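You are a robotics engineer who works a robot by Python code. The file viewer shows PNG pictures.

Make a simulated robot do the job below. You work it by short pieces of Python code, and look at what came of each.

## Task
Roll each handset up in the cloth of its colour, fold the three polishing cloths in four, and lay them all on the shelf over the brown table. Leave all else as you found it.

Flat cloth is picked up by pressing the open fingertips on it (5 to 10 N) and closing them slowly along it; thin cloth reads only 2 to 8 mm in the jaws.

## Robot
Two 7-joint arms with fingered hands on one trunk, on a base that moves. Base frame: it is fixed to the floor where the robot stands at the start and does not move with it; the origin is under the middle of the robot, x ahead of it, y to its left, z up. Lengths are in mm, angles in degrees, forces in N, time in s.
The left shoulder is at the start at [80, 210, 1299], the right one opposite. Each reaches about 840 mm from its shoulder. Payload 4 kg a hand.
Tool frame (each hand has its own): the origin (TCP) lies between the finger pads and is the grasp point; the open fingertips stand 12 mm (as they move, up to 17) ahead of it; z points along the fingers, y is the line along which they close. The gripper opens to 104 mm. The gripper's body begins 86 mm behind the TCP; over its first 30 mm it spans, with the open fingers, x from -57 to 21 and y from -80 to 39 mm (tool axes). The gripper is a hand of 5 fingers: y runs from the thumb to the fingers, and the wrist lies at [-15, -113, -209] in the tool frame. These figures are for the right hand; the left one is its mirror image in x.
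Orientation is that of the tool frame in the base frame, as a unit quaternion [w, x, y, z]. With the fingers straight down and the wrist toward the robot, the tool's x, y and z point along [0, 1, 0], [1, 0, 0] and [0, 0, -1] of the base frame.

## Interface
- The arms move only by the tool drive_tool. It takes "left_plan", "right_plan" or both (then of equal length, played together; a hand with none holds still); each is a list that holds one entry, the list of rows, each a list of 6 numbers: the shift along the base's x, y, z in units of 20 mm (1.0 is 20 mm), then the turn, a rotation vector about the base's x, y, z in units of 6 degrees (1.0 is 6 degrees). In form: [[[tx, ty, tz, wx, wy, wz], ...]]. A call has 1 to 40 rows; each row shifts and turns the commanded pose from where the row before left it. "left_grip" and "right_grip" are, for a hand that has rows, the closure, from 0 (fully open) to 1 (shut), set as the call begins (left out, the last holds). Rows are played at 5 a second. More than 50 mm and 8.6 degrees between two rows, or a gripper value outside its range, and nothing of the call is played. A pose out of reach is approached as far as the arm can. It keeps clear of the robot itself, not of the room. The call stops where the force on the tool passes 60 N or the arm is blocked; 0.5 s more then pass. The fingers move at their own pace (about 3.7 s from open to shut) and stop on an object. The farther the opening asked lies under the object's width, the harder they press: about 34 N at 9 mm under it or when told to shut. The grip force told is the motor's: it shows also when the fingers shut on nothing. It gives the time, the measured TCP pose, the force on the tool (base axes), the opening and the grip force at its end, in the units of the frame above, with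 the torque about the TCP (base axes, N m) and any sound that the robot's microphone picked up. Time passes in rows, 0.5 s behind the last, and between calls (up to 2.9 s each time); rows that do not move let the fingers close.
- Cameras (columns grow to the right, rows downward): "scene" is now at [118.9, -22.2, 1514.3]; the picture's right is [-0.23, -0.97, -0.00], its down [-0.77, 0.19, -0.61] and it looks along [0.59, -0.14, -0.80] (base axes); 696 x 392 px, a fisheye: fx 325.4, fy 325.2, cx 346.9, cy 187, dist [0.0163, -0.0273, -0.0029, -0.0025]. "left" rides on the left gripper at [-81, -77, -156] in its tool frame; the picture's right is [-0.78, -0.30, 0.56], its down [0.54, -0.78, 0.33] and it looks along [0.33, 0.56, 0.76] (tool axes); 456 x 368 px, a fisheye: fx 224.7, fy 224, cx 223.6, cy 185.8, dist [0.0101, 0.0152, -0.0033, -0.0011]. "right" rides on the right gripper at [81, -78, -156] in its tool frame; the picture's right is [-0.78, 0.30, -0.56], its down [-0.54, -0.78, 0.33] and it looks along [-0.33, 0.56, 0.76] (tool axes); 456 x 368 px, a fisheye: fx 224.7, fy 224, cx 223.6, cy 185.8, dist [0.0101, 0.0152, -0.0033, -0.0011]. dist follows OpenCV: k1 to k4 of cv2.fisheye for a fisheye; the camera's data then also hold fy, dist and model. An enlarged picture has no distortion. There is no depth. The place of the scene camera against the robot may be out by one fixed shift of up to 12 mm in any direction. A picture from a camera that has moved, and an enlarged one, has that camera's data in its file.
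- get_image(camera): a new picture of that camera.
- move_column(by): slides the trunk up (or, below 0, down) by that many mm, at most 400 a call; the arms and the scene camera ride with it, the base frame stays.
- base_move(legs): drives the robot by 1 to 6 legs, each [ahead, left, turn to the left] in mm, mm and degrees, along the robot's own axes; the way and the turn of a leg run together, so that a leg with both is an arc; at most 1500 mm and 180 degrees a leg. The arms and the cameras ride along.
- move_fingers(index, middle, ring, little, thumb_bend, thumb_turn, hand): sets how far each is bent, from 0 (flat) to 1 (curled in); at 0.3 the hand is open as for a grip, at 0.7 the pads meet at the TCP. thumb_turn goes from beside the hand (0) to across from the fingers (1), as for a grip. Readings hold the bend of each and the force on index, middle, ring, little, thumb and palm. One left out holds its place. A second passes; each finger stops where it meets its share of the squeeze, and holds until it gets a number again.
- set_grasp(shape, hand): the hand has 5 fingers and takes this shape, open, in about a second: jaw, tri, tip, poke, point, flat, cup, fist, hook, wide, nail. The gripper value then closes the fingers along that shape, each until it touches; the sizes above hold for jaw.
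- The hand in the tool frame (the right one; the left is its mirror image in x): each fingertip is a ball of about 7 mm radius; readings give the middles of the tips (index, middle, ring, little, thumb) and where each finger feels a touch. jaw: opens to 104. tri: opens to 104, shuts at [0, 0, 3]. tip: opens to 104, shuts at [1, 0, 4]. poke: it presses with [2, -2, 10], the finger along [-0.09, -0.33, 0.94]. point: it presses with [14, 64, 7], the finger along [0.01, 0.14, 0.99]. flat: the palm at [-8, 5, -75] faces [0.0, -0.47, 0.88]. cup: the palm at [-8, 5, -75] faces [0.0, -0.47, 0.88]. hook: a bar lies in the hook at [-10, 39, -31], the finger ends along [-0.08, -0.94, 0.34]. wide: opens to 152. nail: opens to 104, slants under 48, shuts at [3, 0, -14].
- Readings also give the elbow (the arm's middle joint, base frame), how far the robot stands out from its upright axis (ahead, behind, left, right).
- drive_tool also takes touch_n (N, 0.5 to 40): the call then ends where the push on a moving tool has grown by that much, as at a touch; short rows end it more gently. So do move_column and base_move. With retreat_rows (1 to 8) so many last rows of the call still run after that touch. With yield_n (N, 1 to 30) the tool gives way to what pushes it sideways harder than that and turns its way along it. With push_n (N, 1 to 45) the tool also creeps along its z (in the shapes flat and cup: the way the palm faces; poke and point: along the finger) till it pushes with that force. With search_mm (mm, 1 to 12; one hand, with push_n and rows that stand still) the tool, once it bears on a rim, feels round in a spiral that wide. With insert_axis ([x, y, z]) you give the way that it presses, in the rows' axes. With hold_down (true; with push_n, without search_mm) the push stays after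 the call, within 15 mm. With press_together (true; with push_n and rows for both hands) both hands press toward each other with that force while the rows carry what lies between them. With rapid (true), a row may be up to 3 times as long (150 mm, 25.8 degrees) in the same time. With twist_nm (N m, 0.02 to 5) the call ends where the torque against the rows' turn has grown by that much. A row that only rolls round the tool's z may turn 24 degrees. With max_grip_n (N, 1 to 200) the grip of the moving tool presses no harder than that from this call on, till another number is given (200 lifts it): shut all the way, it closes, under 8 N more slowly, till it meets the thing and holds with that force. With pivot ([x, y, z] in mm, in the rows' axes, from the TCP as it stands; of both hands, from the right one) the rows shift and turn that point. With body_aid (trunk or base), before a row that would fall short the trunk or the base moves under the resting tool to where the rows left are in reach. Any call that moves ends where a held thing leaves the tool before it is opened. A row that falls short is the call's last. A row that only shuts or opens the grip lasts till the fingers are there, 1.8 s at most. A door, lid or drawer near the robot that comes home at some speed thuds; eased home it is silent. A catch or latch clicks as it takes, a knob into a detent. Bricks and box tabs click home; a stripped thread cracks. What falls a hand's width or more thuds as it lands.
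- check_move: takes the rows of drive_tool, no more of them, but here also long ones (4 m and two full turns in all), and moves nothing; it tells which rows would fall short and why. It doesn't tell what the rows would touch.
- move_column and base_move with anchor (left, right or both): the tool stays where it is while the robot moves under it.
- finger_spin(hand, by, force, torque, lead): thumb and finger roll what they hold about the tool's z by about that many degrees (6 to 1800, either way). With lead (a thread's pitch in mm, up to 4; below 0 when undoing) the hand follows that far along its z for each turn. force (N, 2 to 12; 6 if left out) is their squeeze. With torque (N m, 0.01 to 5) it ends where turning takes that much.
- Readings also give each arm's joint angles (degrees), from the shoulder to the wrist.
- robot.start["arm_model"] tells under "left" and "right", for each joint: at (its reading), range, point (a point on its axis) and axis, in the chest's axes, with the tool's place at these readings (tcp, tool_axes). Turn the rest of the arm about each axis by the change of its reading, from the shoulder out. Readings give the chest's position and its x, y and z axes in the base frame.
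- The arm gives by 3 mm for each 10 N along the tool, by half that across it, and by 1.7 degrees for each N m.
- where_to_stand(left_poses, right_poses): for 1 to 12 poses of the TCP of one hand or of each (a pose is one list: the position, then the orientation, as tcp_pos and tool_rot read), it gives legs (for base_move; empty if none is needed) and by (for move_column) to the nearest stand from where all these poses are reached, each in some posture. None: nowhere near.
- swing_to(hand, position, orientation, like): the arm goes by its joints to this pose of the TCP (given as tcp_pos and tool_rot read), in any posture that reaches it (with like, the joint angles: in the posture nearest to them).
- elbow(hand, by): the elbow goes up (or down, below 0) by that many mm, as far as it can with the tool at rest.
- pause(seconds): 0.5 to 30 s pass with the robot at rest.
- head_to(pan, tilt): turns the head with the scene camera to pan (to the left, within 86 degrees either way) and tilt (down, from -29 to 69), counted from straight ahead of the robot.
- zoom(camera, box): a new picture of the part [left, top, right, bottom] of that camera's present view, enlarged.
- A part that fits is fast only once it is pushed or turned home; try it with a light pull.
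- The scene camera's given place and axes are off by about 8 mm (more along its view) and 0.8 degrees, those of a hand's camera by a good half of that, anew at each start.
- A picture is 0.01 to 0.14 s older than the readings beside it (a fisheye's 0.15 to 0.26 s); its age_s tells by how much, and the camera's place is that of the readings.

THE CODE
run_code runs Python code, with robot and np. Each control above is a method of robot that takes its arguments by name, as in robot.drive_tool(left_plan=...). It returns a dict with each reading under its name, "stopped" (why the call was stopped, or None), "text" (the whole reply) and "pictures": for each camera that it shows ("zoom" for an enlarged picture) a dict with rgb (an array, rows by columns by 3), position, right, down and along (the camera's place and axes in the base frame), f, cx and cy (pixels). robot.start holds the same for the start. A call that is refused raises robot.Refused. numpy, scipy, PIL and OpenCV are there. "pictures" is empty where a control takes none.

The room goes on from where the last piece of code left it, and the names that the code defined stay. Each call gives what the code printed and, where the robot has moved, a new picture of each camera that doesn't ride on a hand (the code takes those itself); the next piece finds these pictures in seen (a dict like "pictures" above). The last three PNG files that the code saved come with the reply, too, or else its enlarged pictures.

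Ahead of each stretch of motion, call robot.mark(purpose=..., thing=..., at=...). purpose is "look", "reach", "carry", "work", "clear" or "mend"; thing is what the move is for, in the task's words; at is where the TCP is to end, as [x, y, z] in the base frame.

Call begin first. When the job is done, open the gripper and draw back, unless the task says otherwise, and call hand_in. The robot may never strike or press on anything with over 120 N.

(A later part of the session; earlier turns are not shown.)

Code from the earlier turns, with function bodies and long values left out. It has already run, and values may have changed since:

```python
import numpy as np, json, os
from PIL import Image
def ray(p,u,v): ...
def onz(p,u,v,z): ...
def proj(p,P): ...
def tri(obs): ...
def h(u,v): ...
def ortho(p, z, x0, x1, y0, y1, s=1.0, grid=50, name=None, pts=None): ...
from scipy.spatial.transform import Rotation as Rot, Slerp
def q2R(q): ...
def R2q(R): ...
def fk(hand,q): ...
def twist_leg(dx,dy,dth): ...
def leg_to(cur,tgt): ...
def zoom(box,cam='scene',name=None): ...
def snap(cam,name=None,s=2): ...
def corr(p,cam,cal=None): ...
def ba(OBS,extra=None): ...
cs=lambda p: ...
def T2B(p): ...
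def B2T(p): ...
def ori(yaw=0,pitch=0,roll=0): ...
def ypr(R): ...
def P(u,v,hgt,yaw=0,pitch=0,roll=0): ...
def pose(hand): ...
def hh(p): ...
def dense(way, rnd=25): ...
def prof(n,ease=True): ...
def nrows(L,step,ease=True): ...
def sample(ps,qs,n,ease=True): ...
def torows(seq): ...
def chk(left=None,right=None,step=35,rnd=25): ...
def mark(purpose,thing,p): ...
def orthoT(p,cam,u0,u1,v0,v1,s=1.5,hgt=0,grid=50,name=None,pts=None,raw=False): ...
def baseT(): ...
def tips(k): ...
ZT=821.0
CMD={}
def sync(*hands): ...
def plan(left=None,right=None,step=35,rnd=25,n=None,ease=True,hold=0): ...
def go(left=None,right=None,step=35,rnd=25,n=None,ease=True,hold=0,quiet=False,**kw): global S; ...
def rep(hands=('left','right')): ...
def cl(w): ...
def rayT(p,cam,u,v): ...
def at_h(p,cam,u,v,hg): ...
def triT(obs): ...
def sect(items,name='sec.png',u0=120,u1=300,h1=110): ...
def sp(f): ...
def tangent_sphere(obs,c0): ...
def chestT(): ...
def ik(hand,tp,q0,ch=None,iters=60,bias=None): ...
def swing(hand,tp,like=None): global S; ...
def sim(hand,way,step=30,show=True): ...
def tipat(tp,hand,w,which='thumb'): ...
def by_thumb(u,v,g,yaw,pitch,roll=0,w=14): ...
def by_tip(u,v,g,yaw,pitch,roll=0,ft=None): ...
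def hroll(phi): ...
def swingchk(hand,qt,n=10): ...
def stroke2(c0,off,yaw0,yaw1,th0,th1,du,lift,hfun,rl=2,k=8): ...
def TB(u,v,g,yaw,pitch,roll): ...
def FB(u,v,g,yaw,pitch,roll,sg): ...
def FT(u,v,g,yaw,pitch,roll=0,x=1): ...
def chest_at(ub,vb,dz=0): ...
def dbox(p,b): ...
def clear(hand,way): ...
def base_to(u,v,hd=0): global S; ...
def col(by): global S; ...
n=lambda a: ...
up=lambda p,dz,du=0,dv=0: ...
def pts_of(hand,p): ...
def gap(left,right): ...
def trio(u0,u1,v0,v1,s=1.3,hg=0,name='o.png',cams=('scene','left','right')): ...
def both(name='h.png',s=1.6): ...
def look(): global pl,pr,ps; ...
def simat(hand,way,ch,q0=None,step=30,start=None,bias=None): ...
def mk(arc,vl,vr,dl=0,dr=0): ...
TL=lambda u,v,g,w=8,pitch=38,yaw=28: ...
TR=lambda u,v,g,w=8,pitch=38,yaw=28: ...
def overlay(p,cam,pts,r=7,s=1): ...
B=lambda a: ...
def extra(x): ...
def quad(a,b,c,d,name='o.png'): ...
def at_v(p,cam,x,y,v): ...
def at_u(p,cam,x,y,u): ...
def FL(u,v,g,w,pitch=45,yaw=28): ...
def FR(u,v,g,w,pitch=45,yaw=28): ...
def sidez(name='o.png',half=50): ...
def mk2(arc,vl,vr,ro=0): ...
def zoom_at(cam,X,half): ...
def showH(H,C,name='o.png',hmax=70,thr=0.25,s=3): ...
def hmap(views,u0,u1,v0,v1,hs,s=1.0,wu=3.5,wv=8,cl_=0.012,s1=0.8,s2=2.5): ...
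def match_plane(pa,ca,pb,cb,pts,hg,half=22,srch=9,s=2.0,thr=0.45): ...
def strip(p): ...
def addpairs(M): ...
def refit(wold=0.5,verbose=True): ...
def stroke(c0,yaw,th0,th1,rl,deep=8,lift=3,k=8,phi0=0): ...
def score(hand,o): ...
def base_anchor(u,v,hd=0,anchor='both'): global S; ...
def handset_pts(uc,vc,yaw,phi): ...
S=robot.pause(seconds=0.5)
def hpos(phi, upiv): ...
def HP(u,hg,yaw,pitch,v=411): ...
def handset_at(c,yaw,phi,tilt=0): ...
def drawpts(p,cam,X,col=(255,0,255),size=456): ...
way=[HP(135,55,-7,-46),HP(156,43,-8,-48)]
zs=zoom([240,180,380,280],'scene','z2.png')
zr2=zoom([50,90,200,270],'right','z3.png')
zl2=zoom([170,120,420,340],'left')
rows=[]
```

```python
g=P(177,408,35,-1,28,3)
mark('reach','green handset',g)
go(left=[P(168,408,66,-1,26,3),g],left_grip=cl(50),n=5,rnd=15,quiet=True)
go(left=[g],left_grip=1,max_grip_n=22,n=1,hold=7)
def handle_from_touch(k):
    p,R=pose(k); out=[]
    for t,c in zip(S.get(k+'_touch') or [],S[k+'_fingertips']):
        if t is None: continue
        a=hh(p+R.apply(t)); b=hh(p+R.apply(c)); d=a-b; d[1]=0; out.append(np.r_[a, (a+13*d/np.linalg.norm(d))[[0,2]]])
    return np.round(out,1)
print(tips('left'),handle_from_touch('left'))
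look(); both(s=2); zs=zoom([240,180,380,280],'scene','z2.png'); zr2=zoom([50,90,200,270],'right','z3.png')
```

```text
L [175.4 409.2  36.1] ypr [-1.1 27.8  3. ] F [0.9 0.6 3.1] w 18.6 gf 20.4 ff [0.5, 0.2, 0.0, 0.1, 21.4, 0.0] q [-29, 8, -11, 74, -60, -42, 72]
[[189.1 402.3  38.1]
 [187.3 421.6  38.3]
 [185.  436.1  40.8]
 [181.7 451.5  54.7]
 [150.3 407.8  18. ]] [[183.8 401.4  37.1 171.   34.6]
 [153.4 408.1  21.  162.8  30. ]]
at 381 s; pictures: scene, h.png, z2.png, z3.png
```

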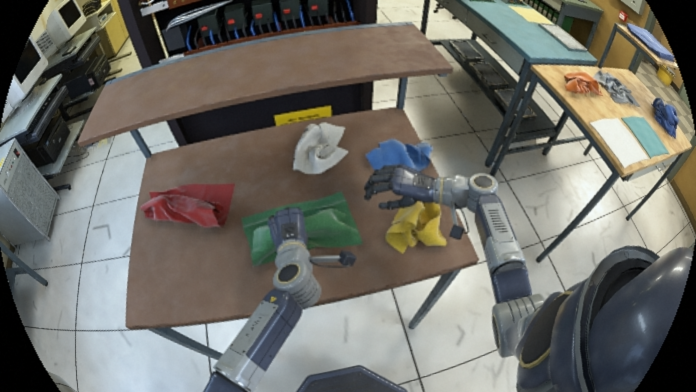

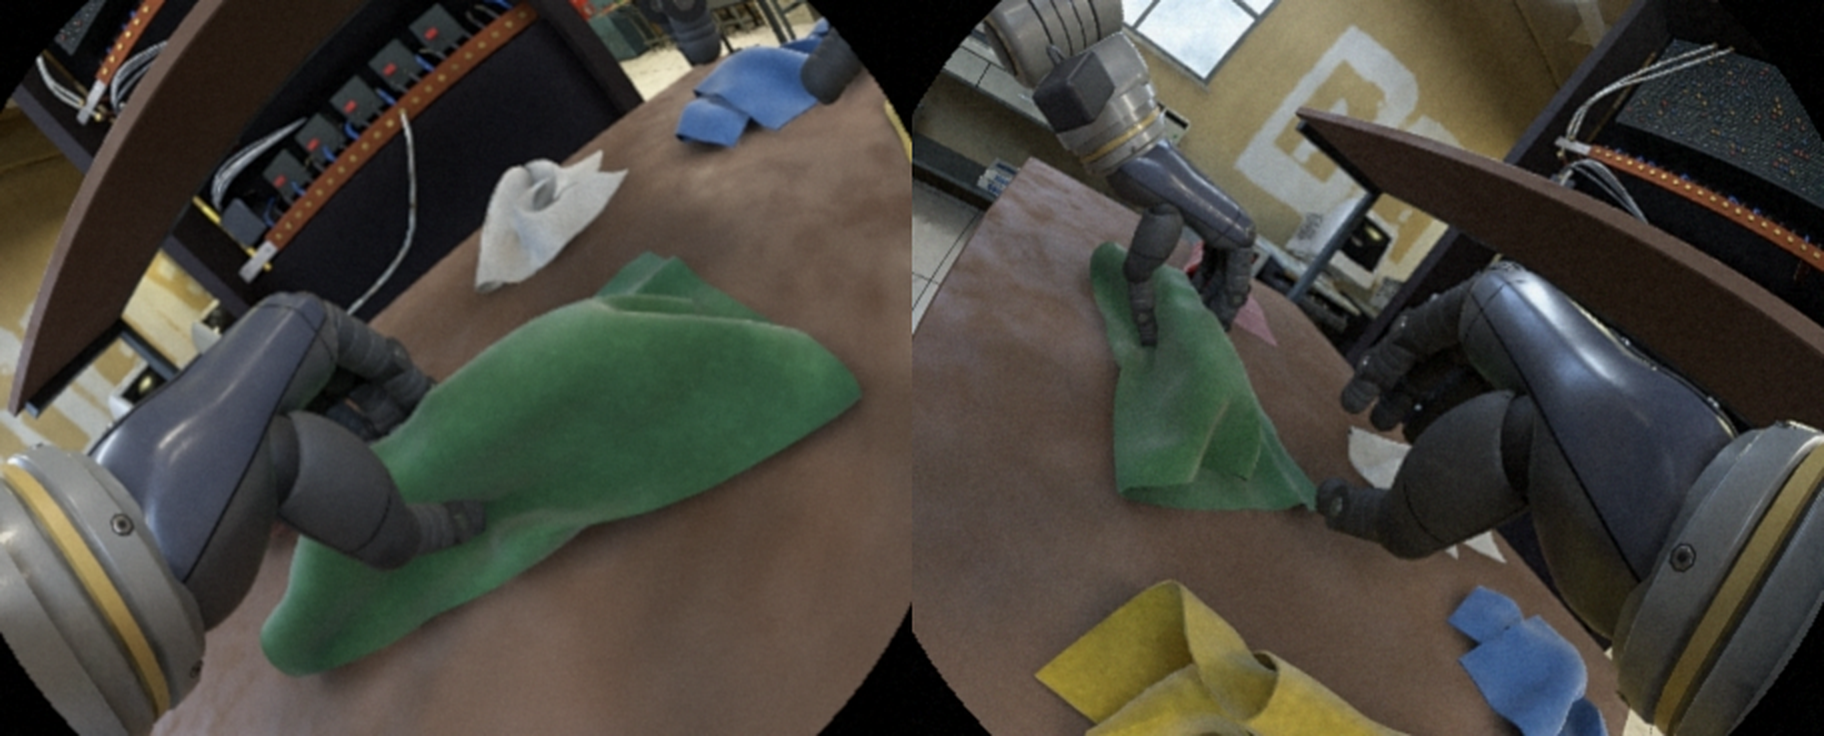

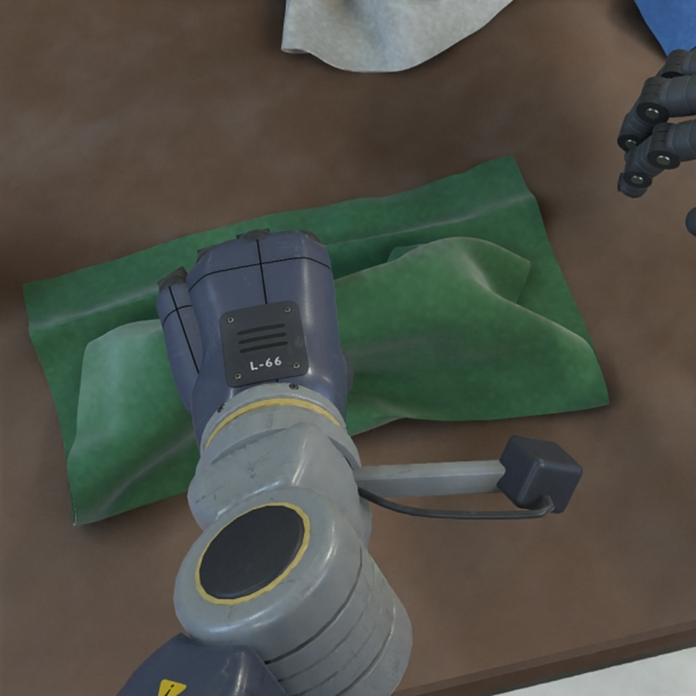

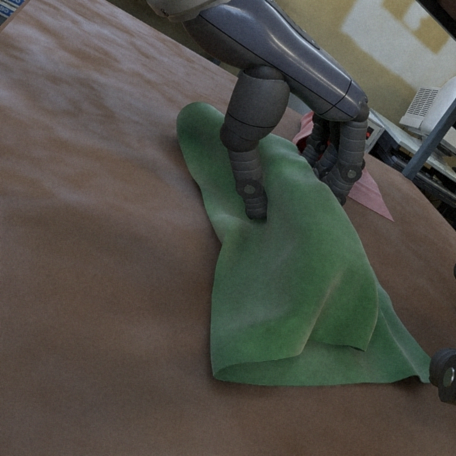

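```python
mark('work','green handset',P(95,408,40))
way=[P(168,408,47,-1,28,3),P(120,408,50,0,30,3),P(96,408,40,0,30,3)]
sim('left',way)
go(left=way,step=16,rnd=12); print(tips('left'),handle_from_touch('left'))
look(); both(s=2); zs=zoom([240,180,380,280],'scene','z2.png'); zr2=zoom([30,90,200,270],'right','z3.png')
```

```text
end [-34.  -3. -16.  83. -69. -52.  81.   0.] min [-34.  -3. -16.  72. -69. -52.  71.   0.] max [-29.   9. -11.  83. -60. -42.  81.   0.] elbow [-301.2  639.6  195.1]
L [ 94.5 408.7  41.1] ypr [ 0.1 30.   3. ] F [ 0.6 -0.3  0.3] w 8.4 gf 22.2 ff [2.0, 0.9, 0.0, 0.1, 23.4, 0.0] q [-34, -4, -16, 84, -69, -52, 81]
[[106.9 405.4  41.9]
 [104.3 420.5  40.9]
 [100.5 436.5  46.2]
 [ 95.5 451.2  58.1]
 [ 69.6 405.8  21.8]] [[101.2 404.8  41.1  88.3  39.4]
 [ 99.6 418.2  39.4  87.2  35.5]
 [ 74.7 407.   22.7  87.5  25. ]]
at 384 s; pictures: scene, h.png, z2.png, z3.png
```

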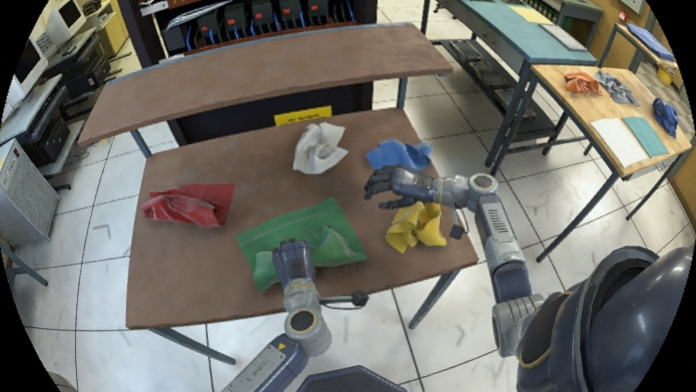

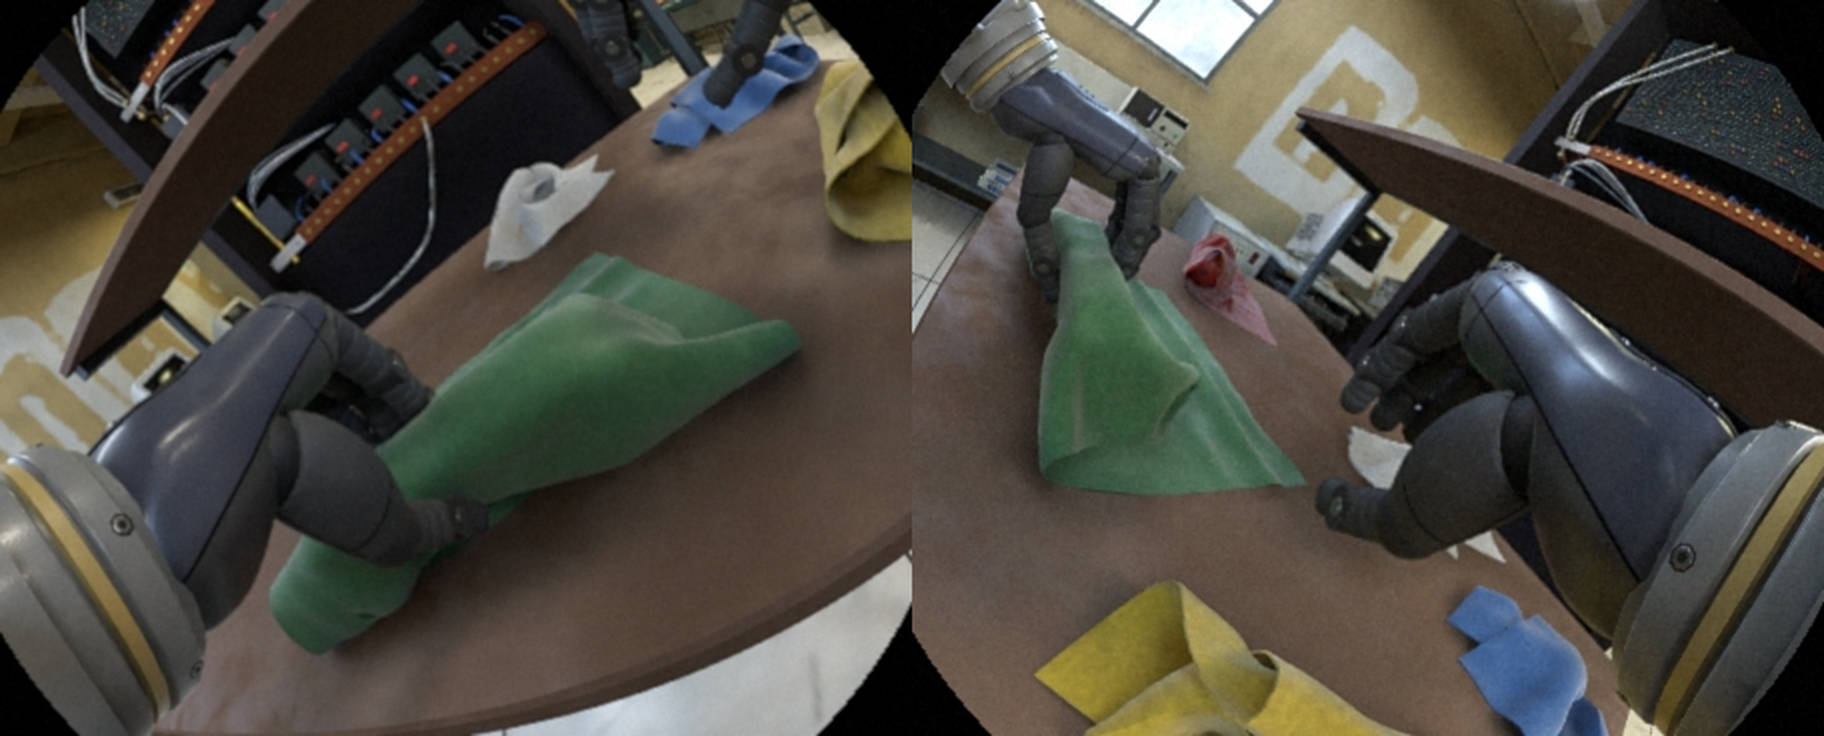

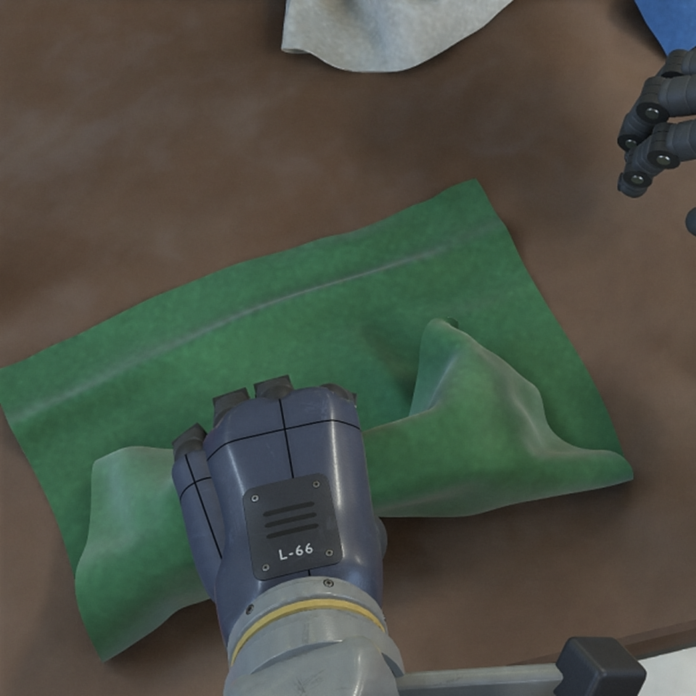

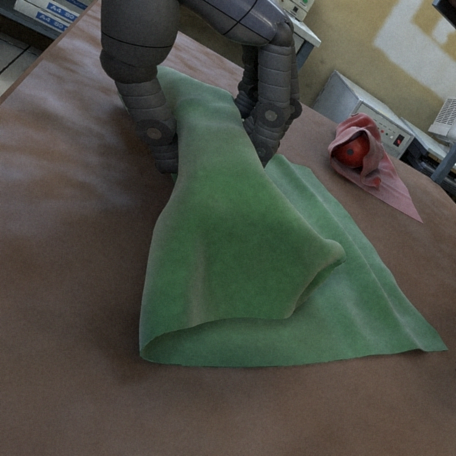

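```python
def rollway(hand,c0,yaw,ang,r0=(-26,32),lift=2,k=8,dyaw=0,extra=0):
    p0,R0=CMD[hand]; c0=np.array(c0,float); d=np.array([np.cos(np.radians(yaw)),np.sin(np.radians(yaw)),0]); ax=np.array([-d[1],d[0],0])
    piv=c0-d*r0[0]-np.array([0,0,r0[1]]); out=[]
    for f in np.linspace(0,1,k+1)[1:]:
        Q=Rot.from_rotvec(ax*np.radians(ang*f)); c=piv+Q.apply(c0-piv)+np.array([0,0,lift*np.sin(np.pi*min(f*1.0,0.85))])+d*extra*f
        Z=Rot.from_euler('z',dyaw*f,degrees=True)
        out.append((c+np.array([0,0,ZT])+(Z*Q).apply(hh(p0)-c0),Z*Q*R0))
    return out
way=rollway('left',(88,411,33),9,80,lift=4,dyaw=-4)
print([np.r_[hh(w[0]),ypr(w[1])].round().tolist() for w in way]); sim('left',way); clear('left',way)
r=robot.check_move(**plan(left=way,step=14)); print(r['text'][:60])
if 'every row' in r['text']:
    mark('work','green handset',way[-1])
    go(left=way,step=14,rnd=5); print(tips('left'),handle_from_touch('left'))
    look(); both(s=2); zs=zoom([240,180,380,280],'scene','z2.png'); zr2=zoom([30,90,200,270],'right','z3.png')
```

```text
[[103.0, 409.0, 44.0, 0.0, 20.0, 1.0], [110.0, 410.0, 47.0, 0.0, 10.0, -0.0], [118.0, 411.0, 48.0, -0.0, 0.0, -1.0], [125.0, 412.0, 47.0, -1.0, -10.0, -3.0], [132.0, 413.0, 44.0, -2.0, -20.0, -4.0], [138.0, 414.0, 39.0, -3.0, -29.0, -6.0], [144.0, 415.0, 34.0, -5.0, -39.0, -8.0], [149.0, 416.0, 28.0, -7.0, -49.0, -11.0]]
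end [-17.  57.   1.  16.   9. -83.  15.   0.] min [-33.  -3. -16.  16. -69. -87.  15.   0.] max [-17.  57.   1.  89.   9. -51.  81.   0.] elbow [-46.8 544.2 313.7]
left clear (shelf, table): {'wrist': (60, 141), 'cam': (132, 116), 'neck': (134, 104), 'back': (207, 41), 'fing': (260, 1)}
every row is in reach
left fingertips at the last pose, as n
L [148.2 416.8  28.4] ypr [ -7.1 -49.1 -10.6] F [ 0.8 -1.6  1.3] w 3.0 gf 22.4 ff [0.0, 0.0, 0.0, 0.0, 19.4, 0.1] q [-17, 55, 1, 20, 9, -85, 15]
[[148.9 412.8  20. ]
 [147.2 421.1  18.2]
 [152.1 442.9  21.7]
 [162.1 458.8  25.1]
 [122.9 415.   50.5]] [[125.3 414.   46.1 131.5  34.7]]
at 391 s; pictures: scene, h.png, z2.png, z3.png
```

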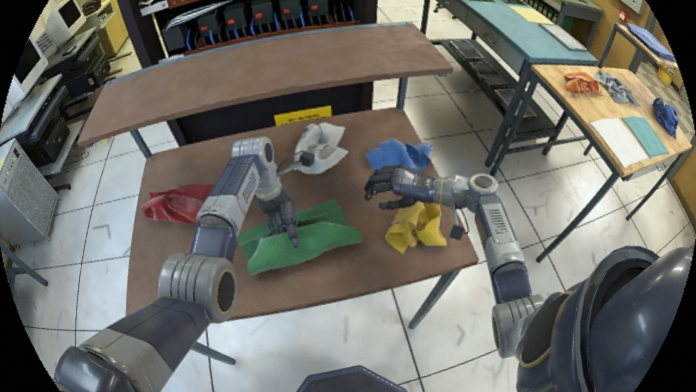

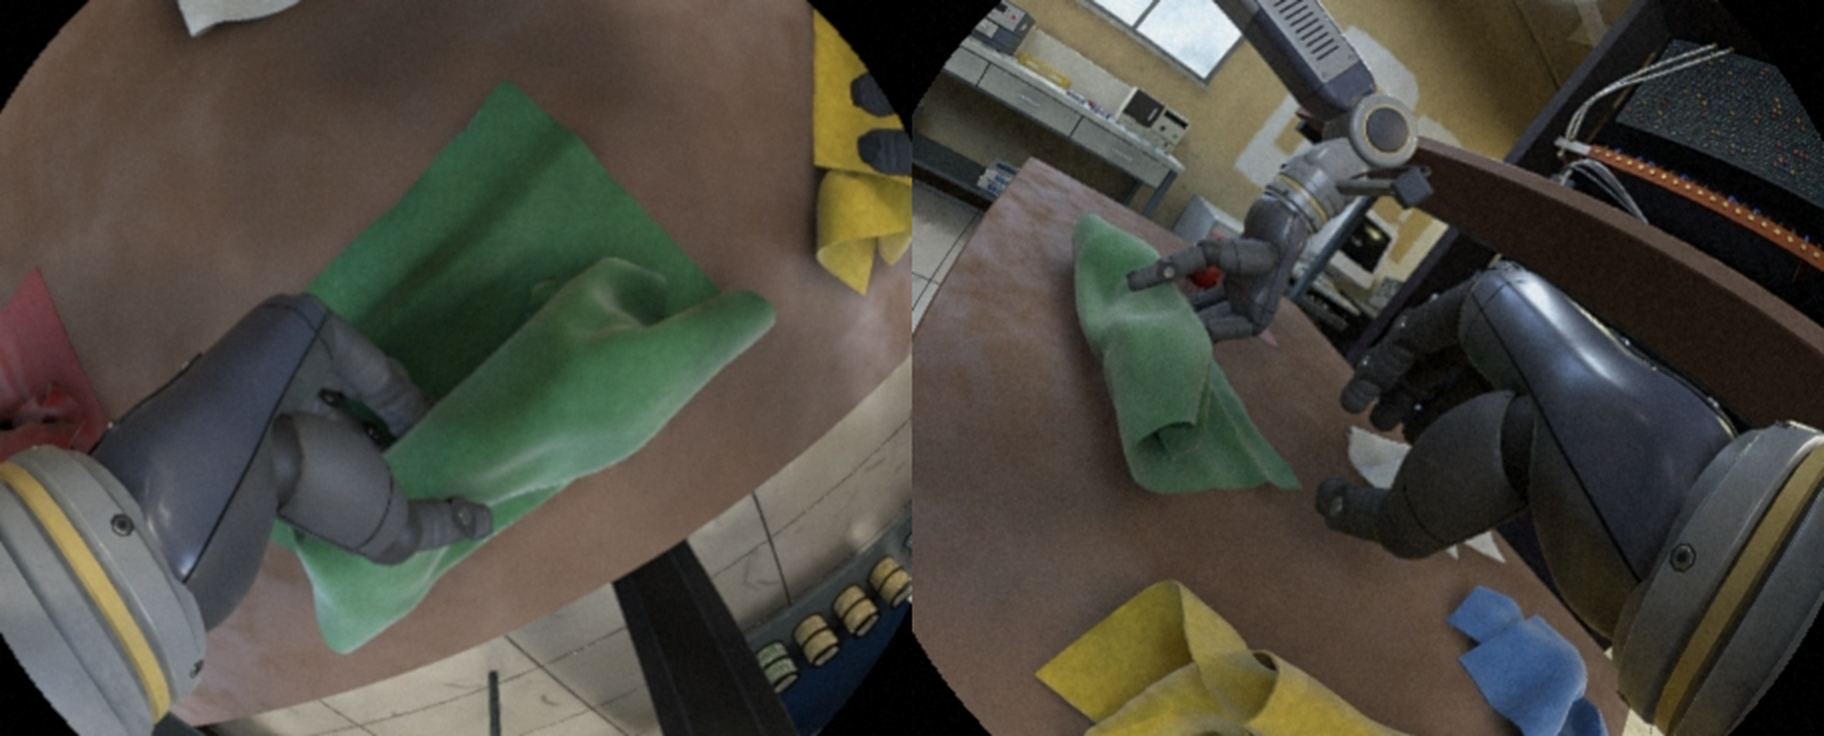

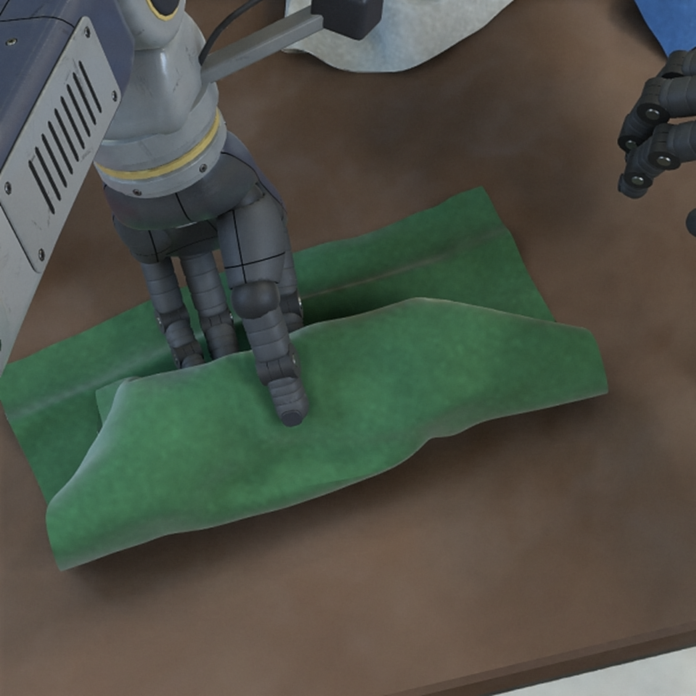

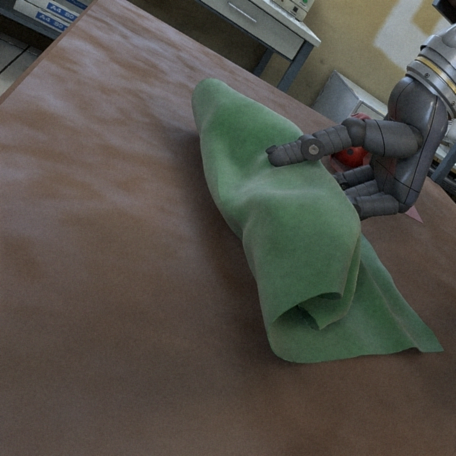

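```python
zl2=zoom([130,100,420,340],'left')
rows=[]
for p,c in ((zr2,'right'),(zl2,'left'),(zs,'scene')):
    rows.append(np.hstack([np.array(drawpts(p,c,handset_at(np.array([136,415,34.]),6,ph))) for ph in (20,55,80)]))
Image.fromarray(np.vstack(rows)).save('o.png')
ps=zs; trio(50,320,230,580,s=1.8,hg=1,cams=('scene','left'),name='s.png')
```

```text
at 391 s; pictures: o.png, s.png
```

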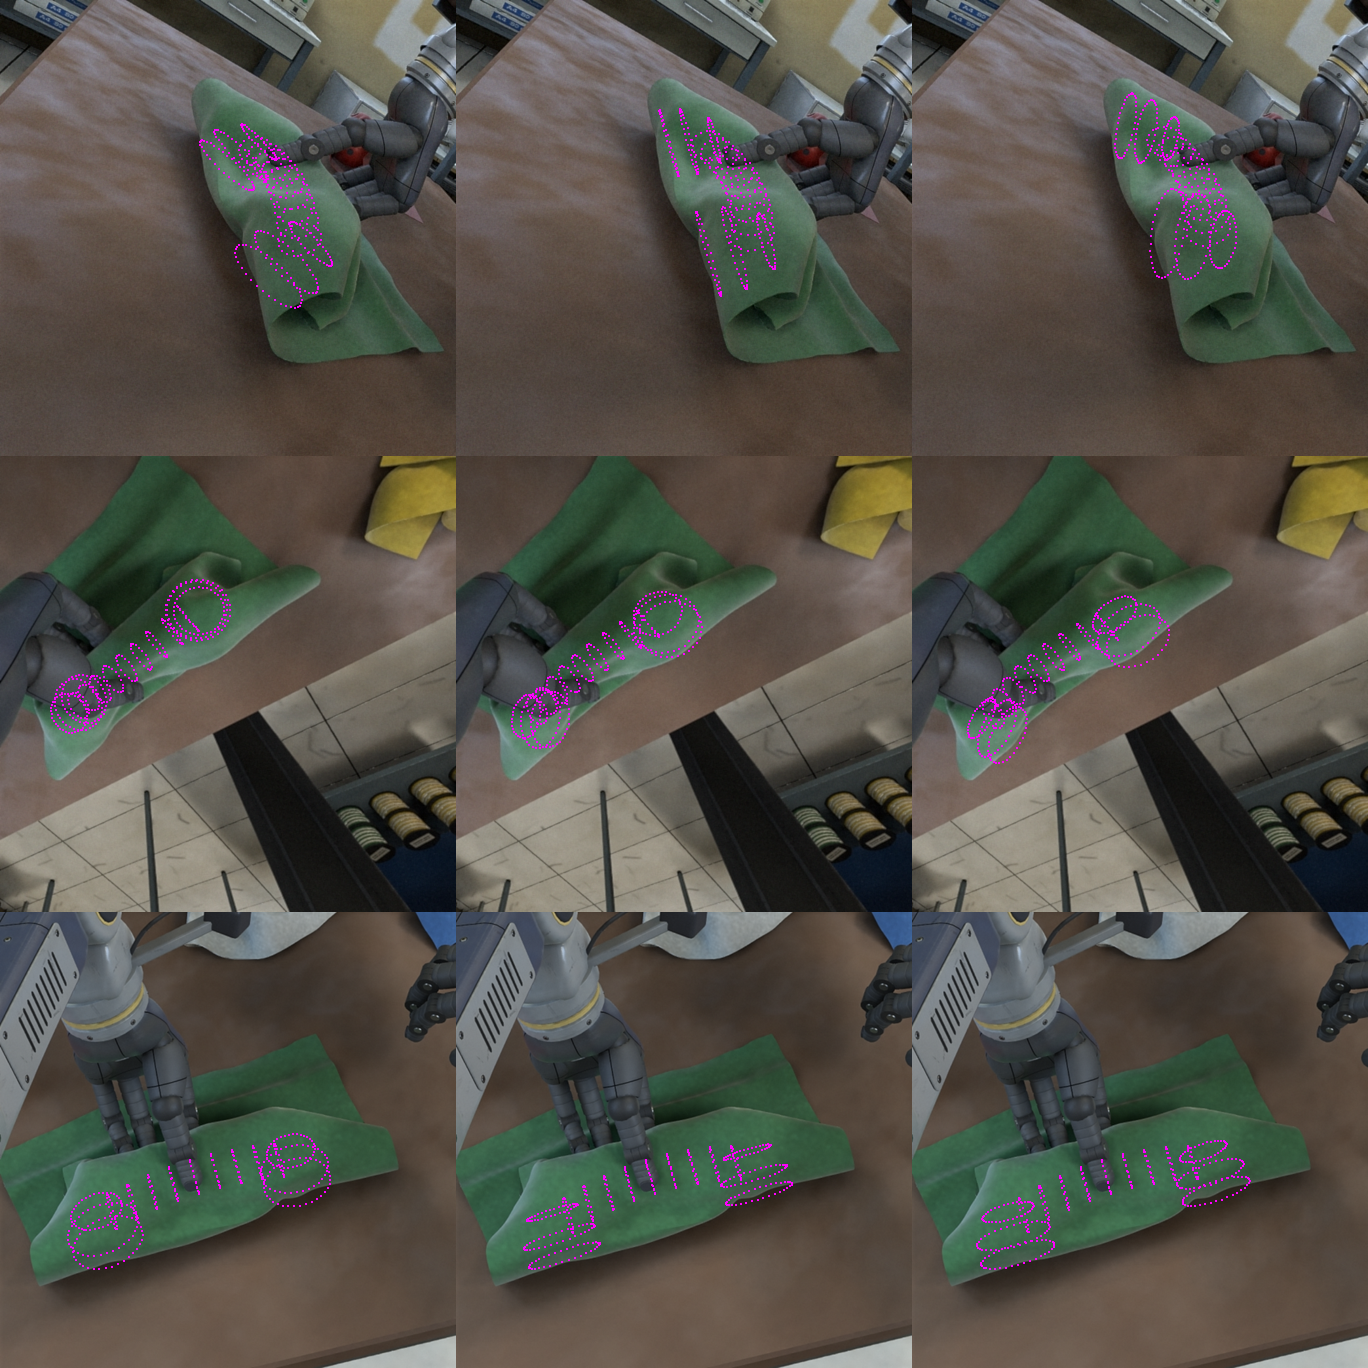

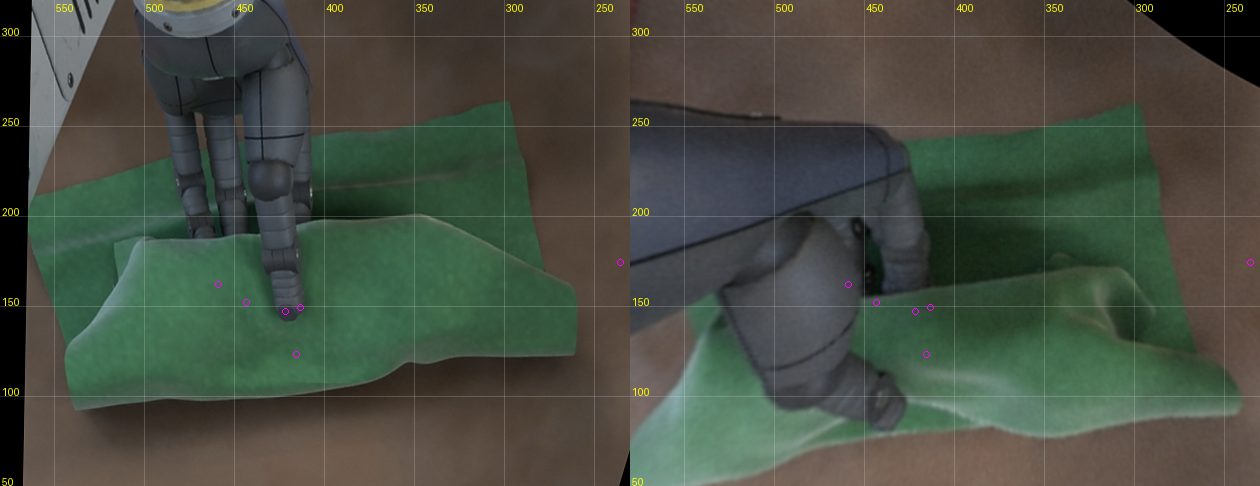

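```python
way=[P(157,417,31,-2,-35,-6),P(166,418,35,2,-20,-2)]
sim('left',way)
mark('work','green handset',way[-1])
go(left=way,left_grip=cl(44),n=7,ease=False); print(tips('left'),handle_from_touch('left'))
go(left=[P(168,422,62,2,-10,0),P(130,455,95,0,12,0)],step=28,rnd=20)
look(); both(s=2); zs=zoom([240,180,380,280],'scene','z2.png'); zr2=zoom([30,90,200,270],'right','z3.png')
```

```text
end [-21.  33.  -5.  61.  -4. -78.  29.   0.] min [-21.  33.  -5.  17.  -4. -85.  15.   0.] max [-17.  57.   1.  61.   9. -78.  29.   0.] elbow [-139.6  566.2  230.2]
L [164.6 419.   35.5] ypr [  1.8 -20.   -2. ] F [ 1.7 -1.8 -0.7] w 38.0 gf 2.3 ff [0.0, 0.1, 0.0, 0.0, 0.0, 0.0] q [-21, 32, -5, 63, -4, -78, 28]
[[190.  413.7  22.2]
 [187.4 430.7  23.6]
 [186.7 447.4  26.3]
 [192.  463.   36.1]
 [144.9 417.3  40.5]] []
L [128.4 455.9  95.4] ypr [-0.  12.2  0.1] F [ 0.6  0.5 -0.8] w 44.8 gf 0.1 ff [0.1, 0.1, 0.1, 0.1, 0.0, 0.1] q [-21, 4, -10, 99, -26, -60, 35]
at 394 s; pictures: scene, h.png, z2.png, z3.png
```

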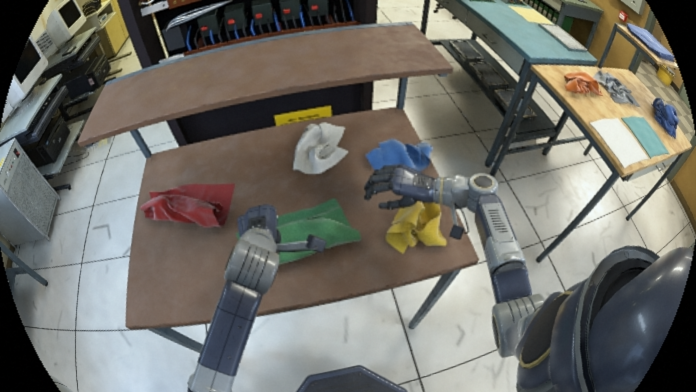

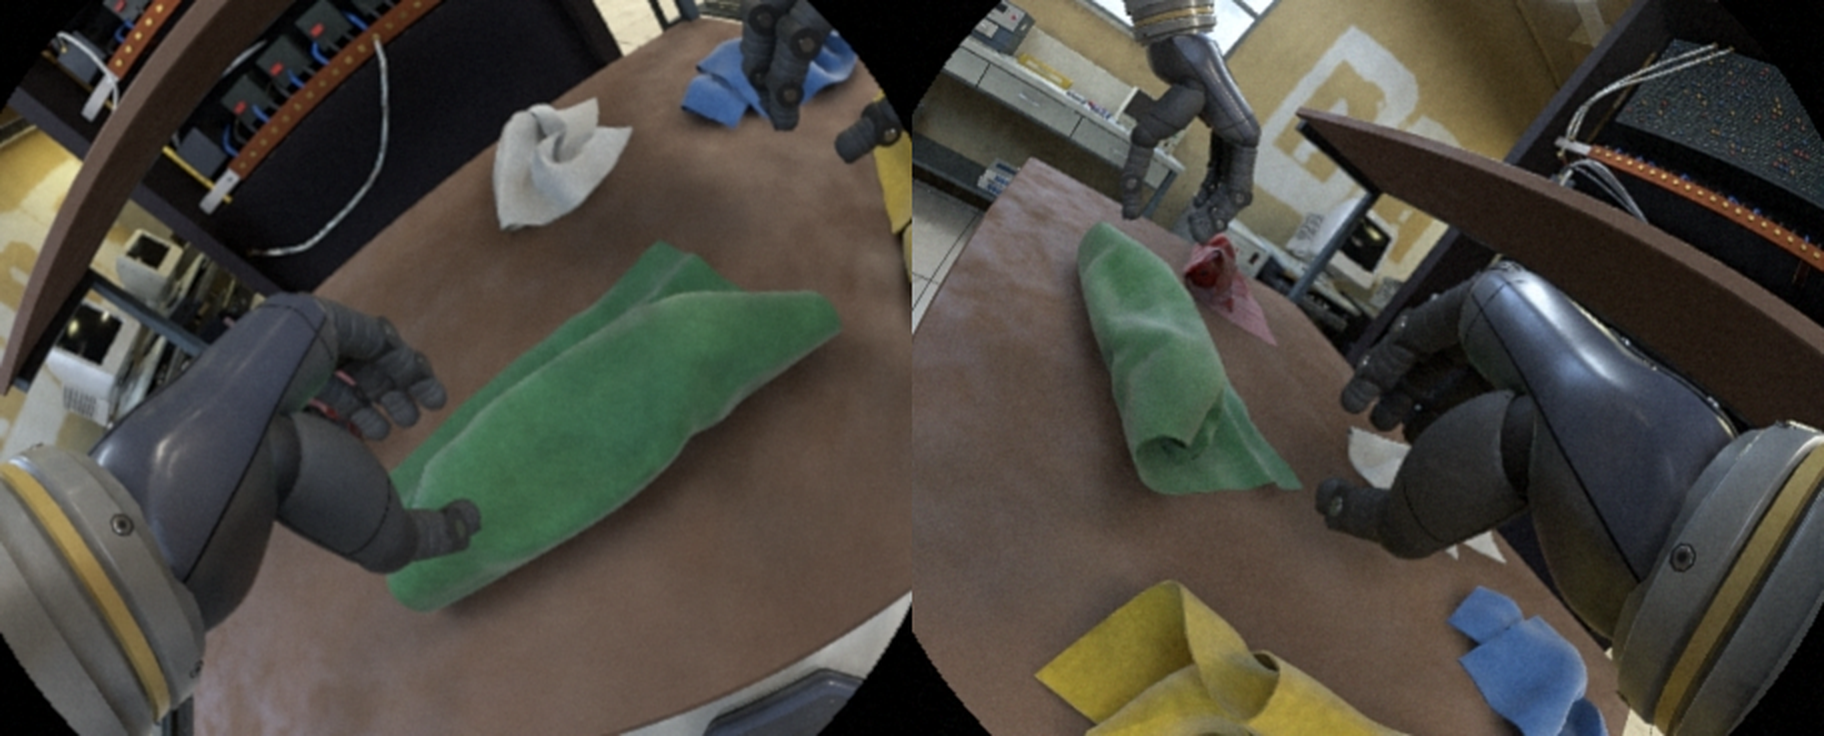

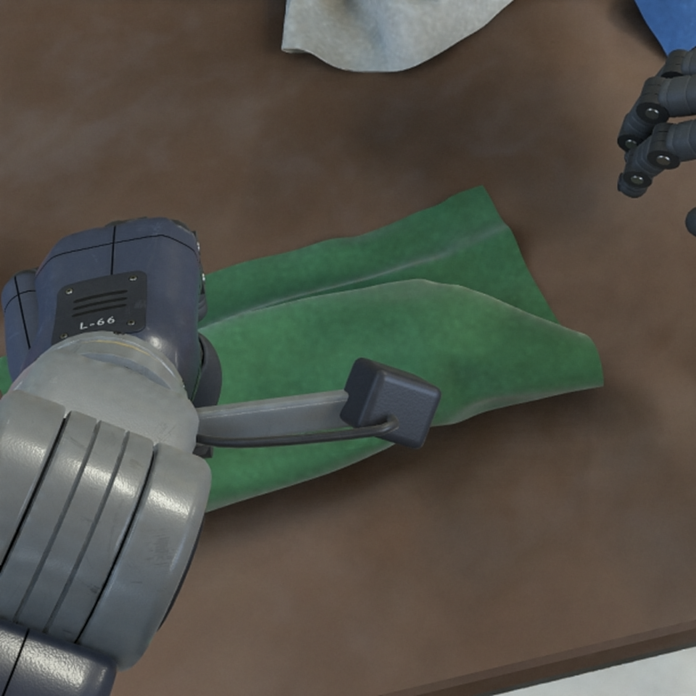

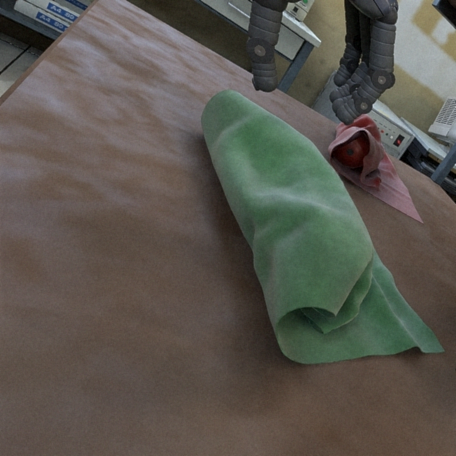

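```python
zl2=zoom([180,100,430,330],'left')
rows=[]
for p,c in ((zr2,'right'),(zl2,'left'),(zs,'scene')):
    rows.append(np.hstack([np.array(drawpts(p,c,handset_at(np.array([uc,415,hc]),8,ph))) for uc,hc,ph in ((160,17,120),(150,30,90),(138,37,0))]))
Image.fromarray(np.vstack(rows)).save('o.png')
ps=zs; trio(50,320,230,580,s=1.8,hg=1,cams=('scene','left'),name='s.png')
```

```text
at 394 s; pictures: o.png, s.png
```

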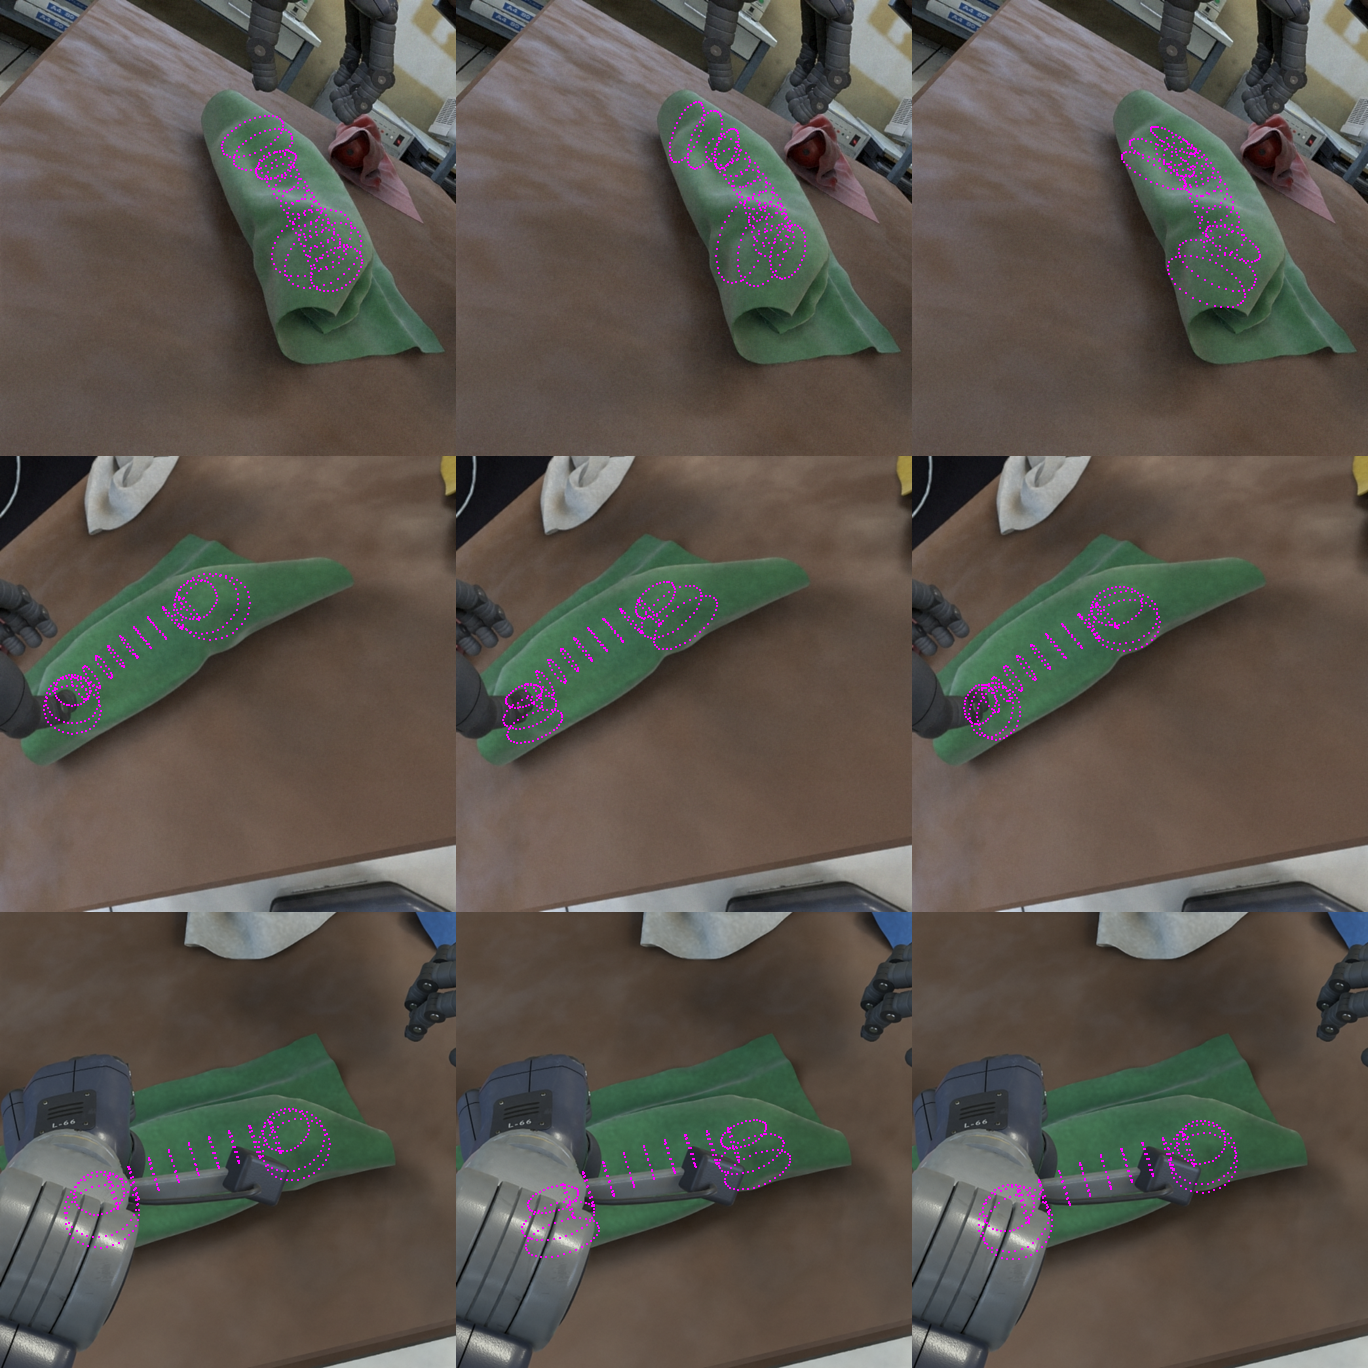

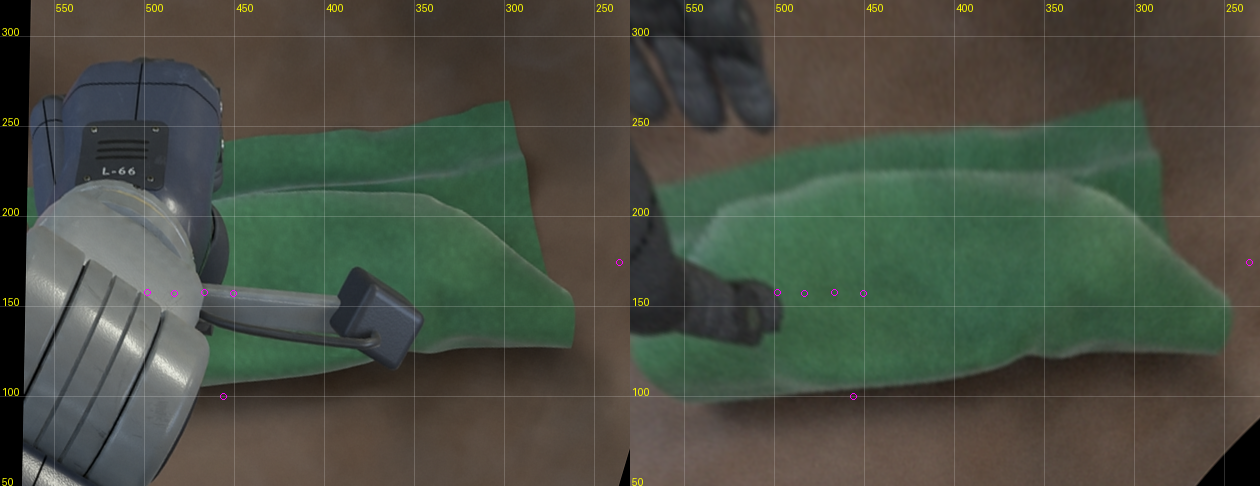

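```python
def pushpose(hand,c,s_,yaw,g,pitch=20,dy=12,rl=8,w=10,lat=74):
    sg=1 if hand=='right' else -1; d=np.array([np.cos(np.radians(yaw)),np.sin(np.radians(yaw))]); ax=np.array([-d[1],d[0]])
    p=np.array(c)+d*s_-ax*sg*lat
    return by_tip(p[0],p[1],g,yaw+sg*dy,pitch,sg*rl,[-11*sg,w/2+7.5,4])
c=(160,415)
wl=[pushpose('left',c,-62,8,85),pushpose('left',c,-64,8,49)]; wr=[P(130,290,105,35,28,4),pushpose('right',c,-62,8,85),pushpose('right',c,-64,8,49)]
wl2=[pushpose('left',c,-15,8,48),pushpose('left',c,8,8,46)]; wr2=[pushpose('right',c,-15,8,48),pushpose('right',c,8,8,46)]
sim('left',wl+wl2); sim('right',wr+wr2); gap(wl,wr); gap(wl+wl2,wr+wr2)
r=robot.check_move(**plan(wl+wl2,wr+wr2)); print(r['text'][:60])
if 'every row' in r['text']:
    mark('reach','green handset',wr[-1])
    go(left=wl,right=wr,left_grip=cl(10),right_grip=cl(10),step=28,rnd=15)
    look(); both(s=2); zs=zoom([240,180,380,280],'scene','z2.png')
```

```text
end [-19.  -4.   1.  91. -11. -30.  22.   0.] min [-21. -16. -10.  91. -26. -60.  22.   0.] max [-18.   4.   1. 106. -11. -30.  35.   0.] elbow [-315.7  629.6  196.1]
end [  99.   -9. -100.   85.   28.  -38.  -36.    0.] min [  52.  -24. -100.   55.   28.  -76. -101.    0.] max [ 99.  28. -44. 103. 102. -37. -31.   0.] elbow [-289.8  242.   197. ]
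hand gap min 25 at 30 end 25
hand gap min 25 at 30 end 25
every row is in reach
left fingertips at the last pose, as n
L [ 70.2 470.3  50. ] ypr [-3.7 20.1 -8.1] F [ 0.9  0.3 -0.8] w 8.7 gf 0.0 ff [0.1, 0.0, 0.0, 0.0, 0.0, 0.1] q [-17, -17, -8, 101, -25, -29, 36]
R [ 90.8 338.1  51.1] ypr [19.9 20.   8.1] F [1.9 1.5 1.2] w 9.9 gf 0.1 ff [0.1, 0.0, 0.0, 0.0, 0.1, 0.0] q [62, -24, -50, 98, 32, -45, -56]
at 398 s; pictures: scene, h.png, z2.png
```

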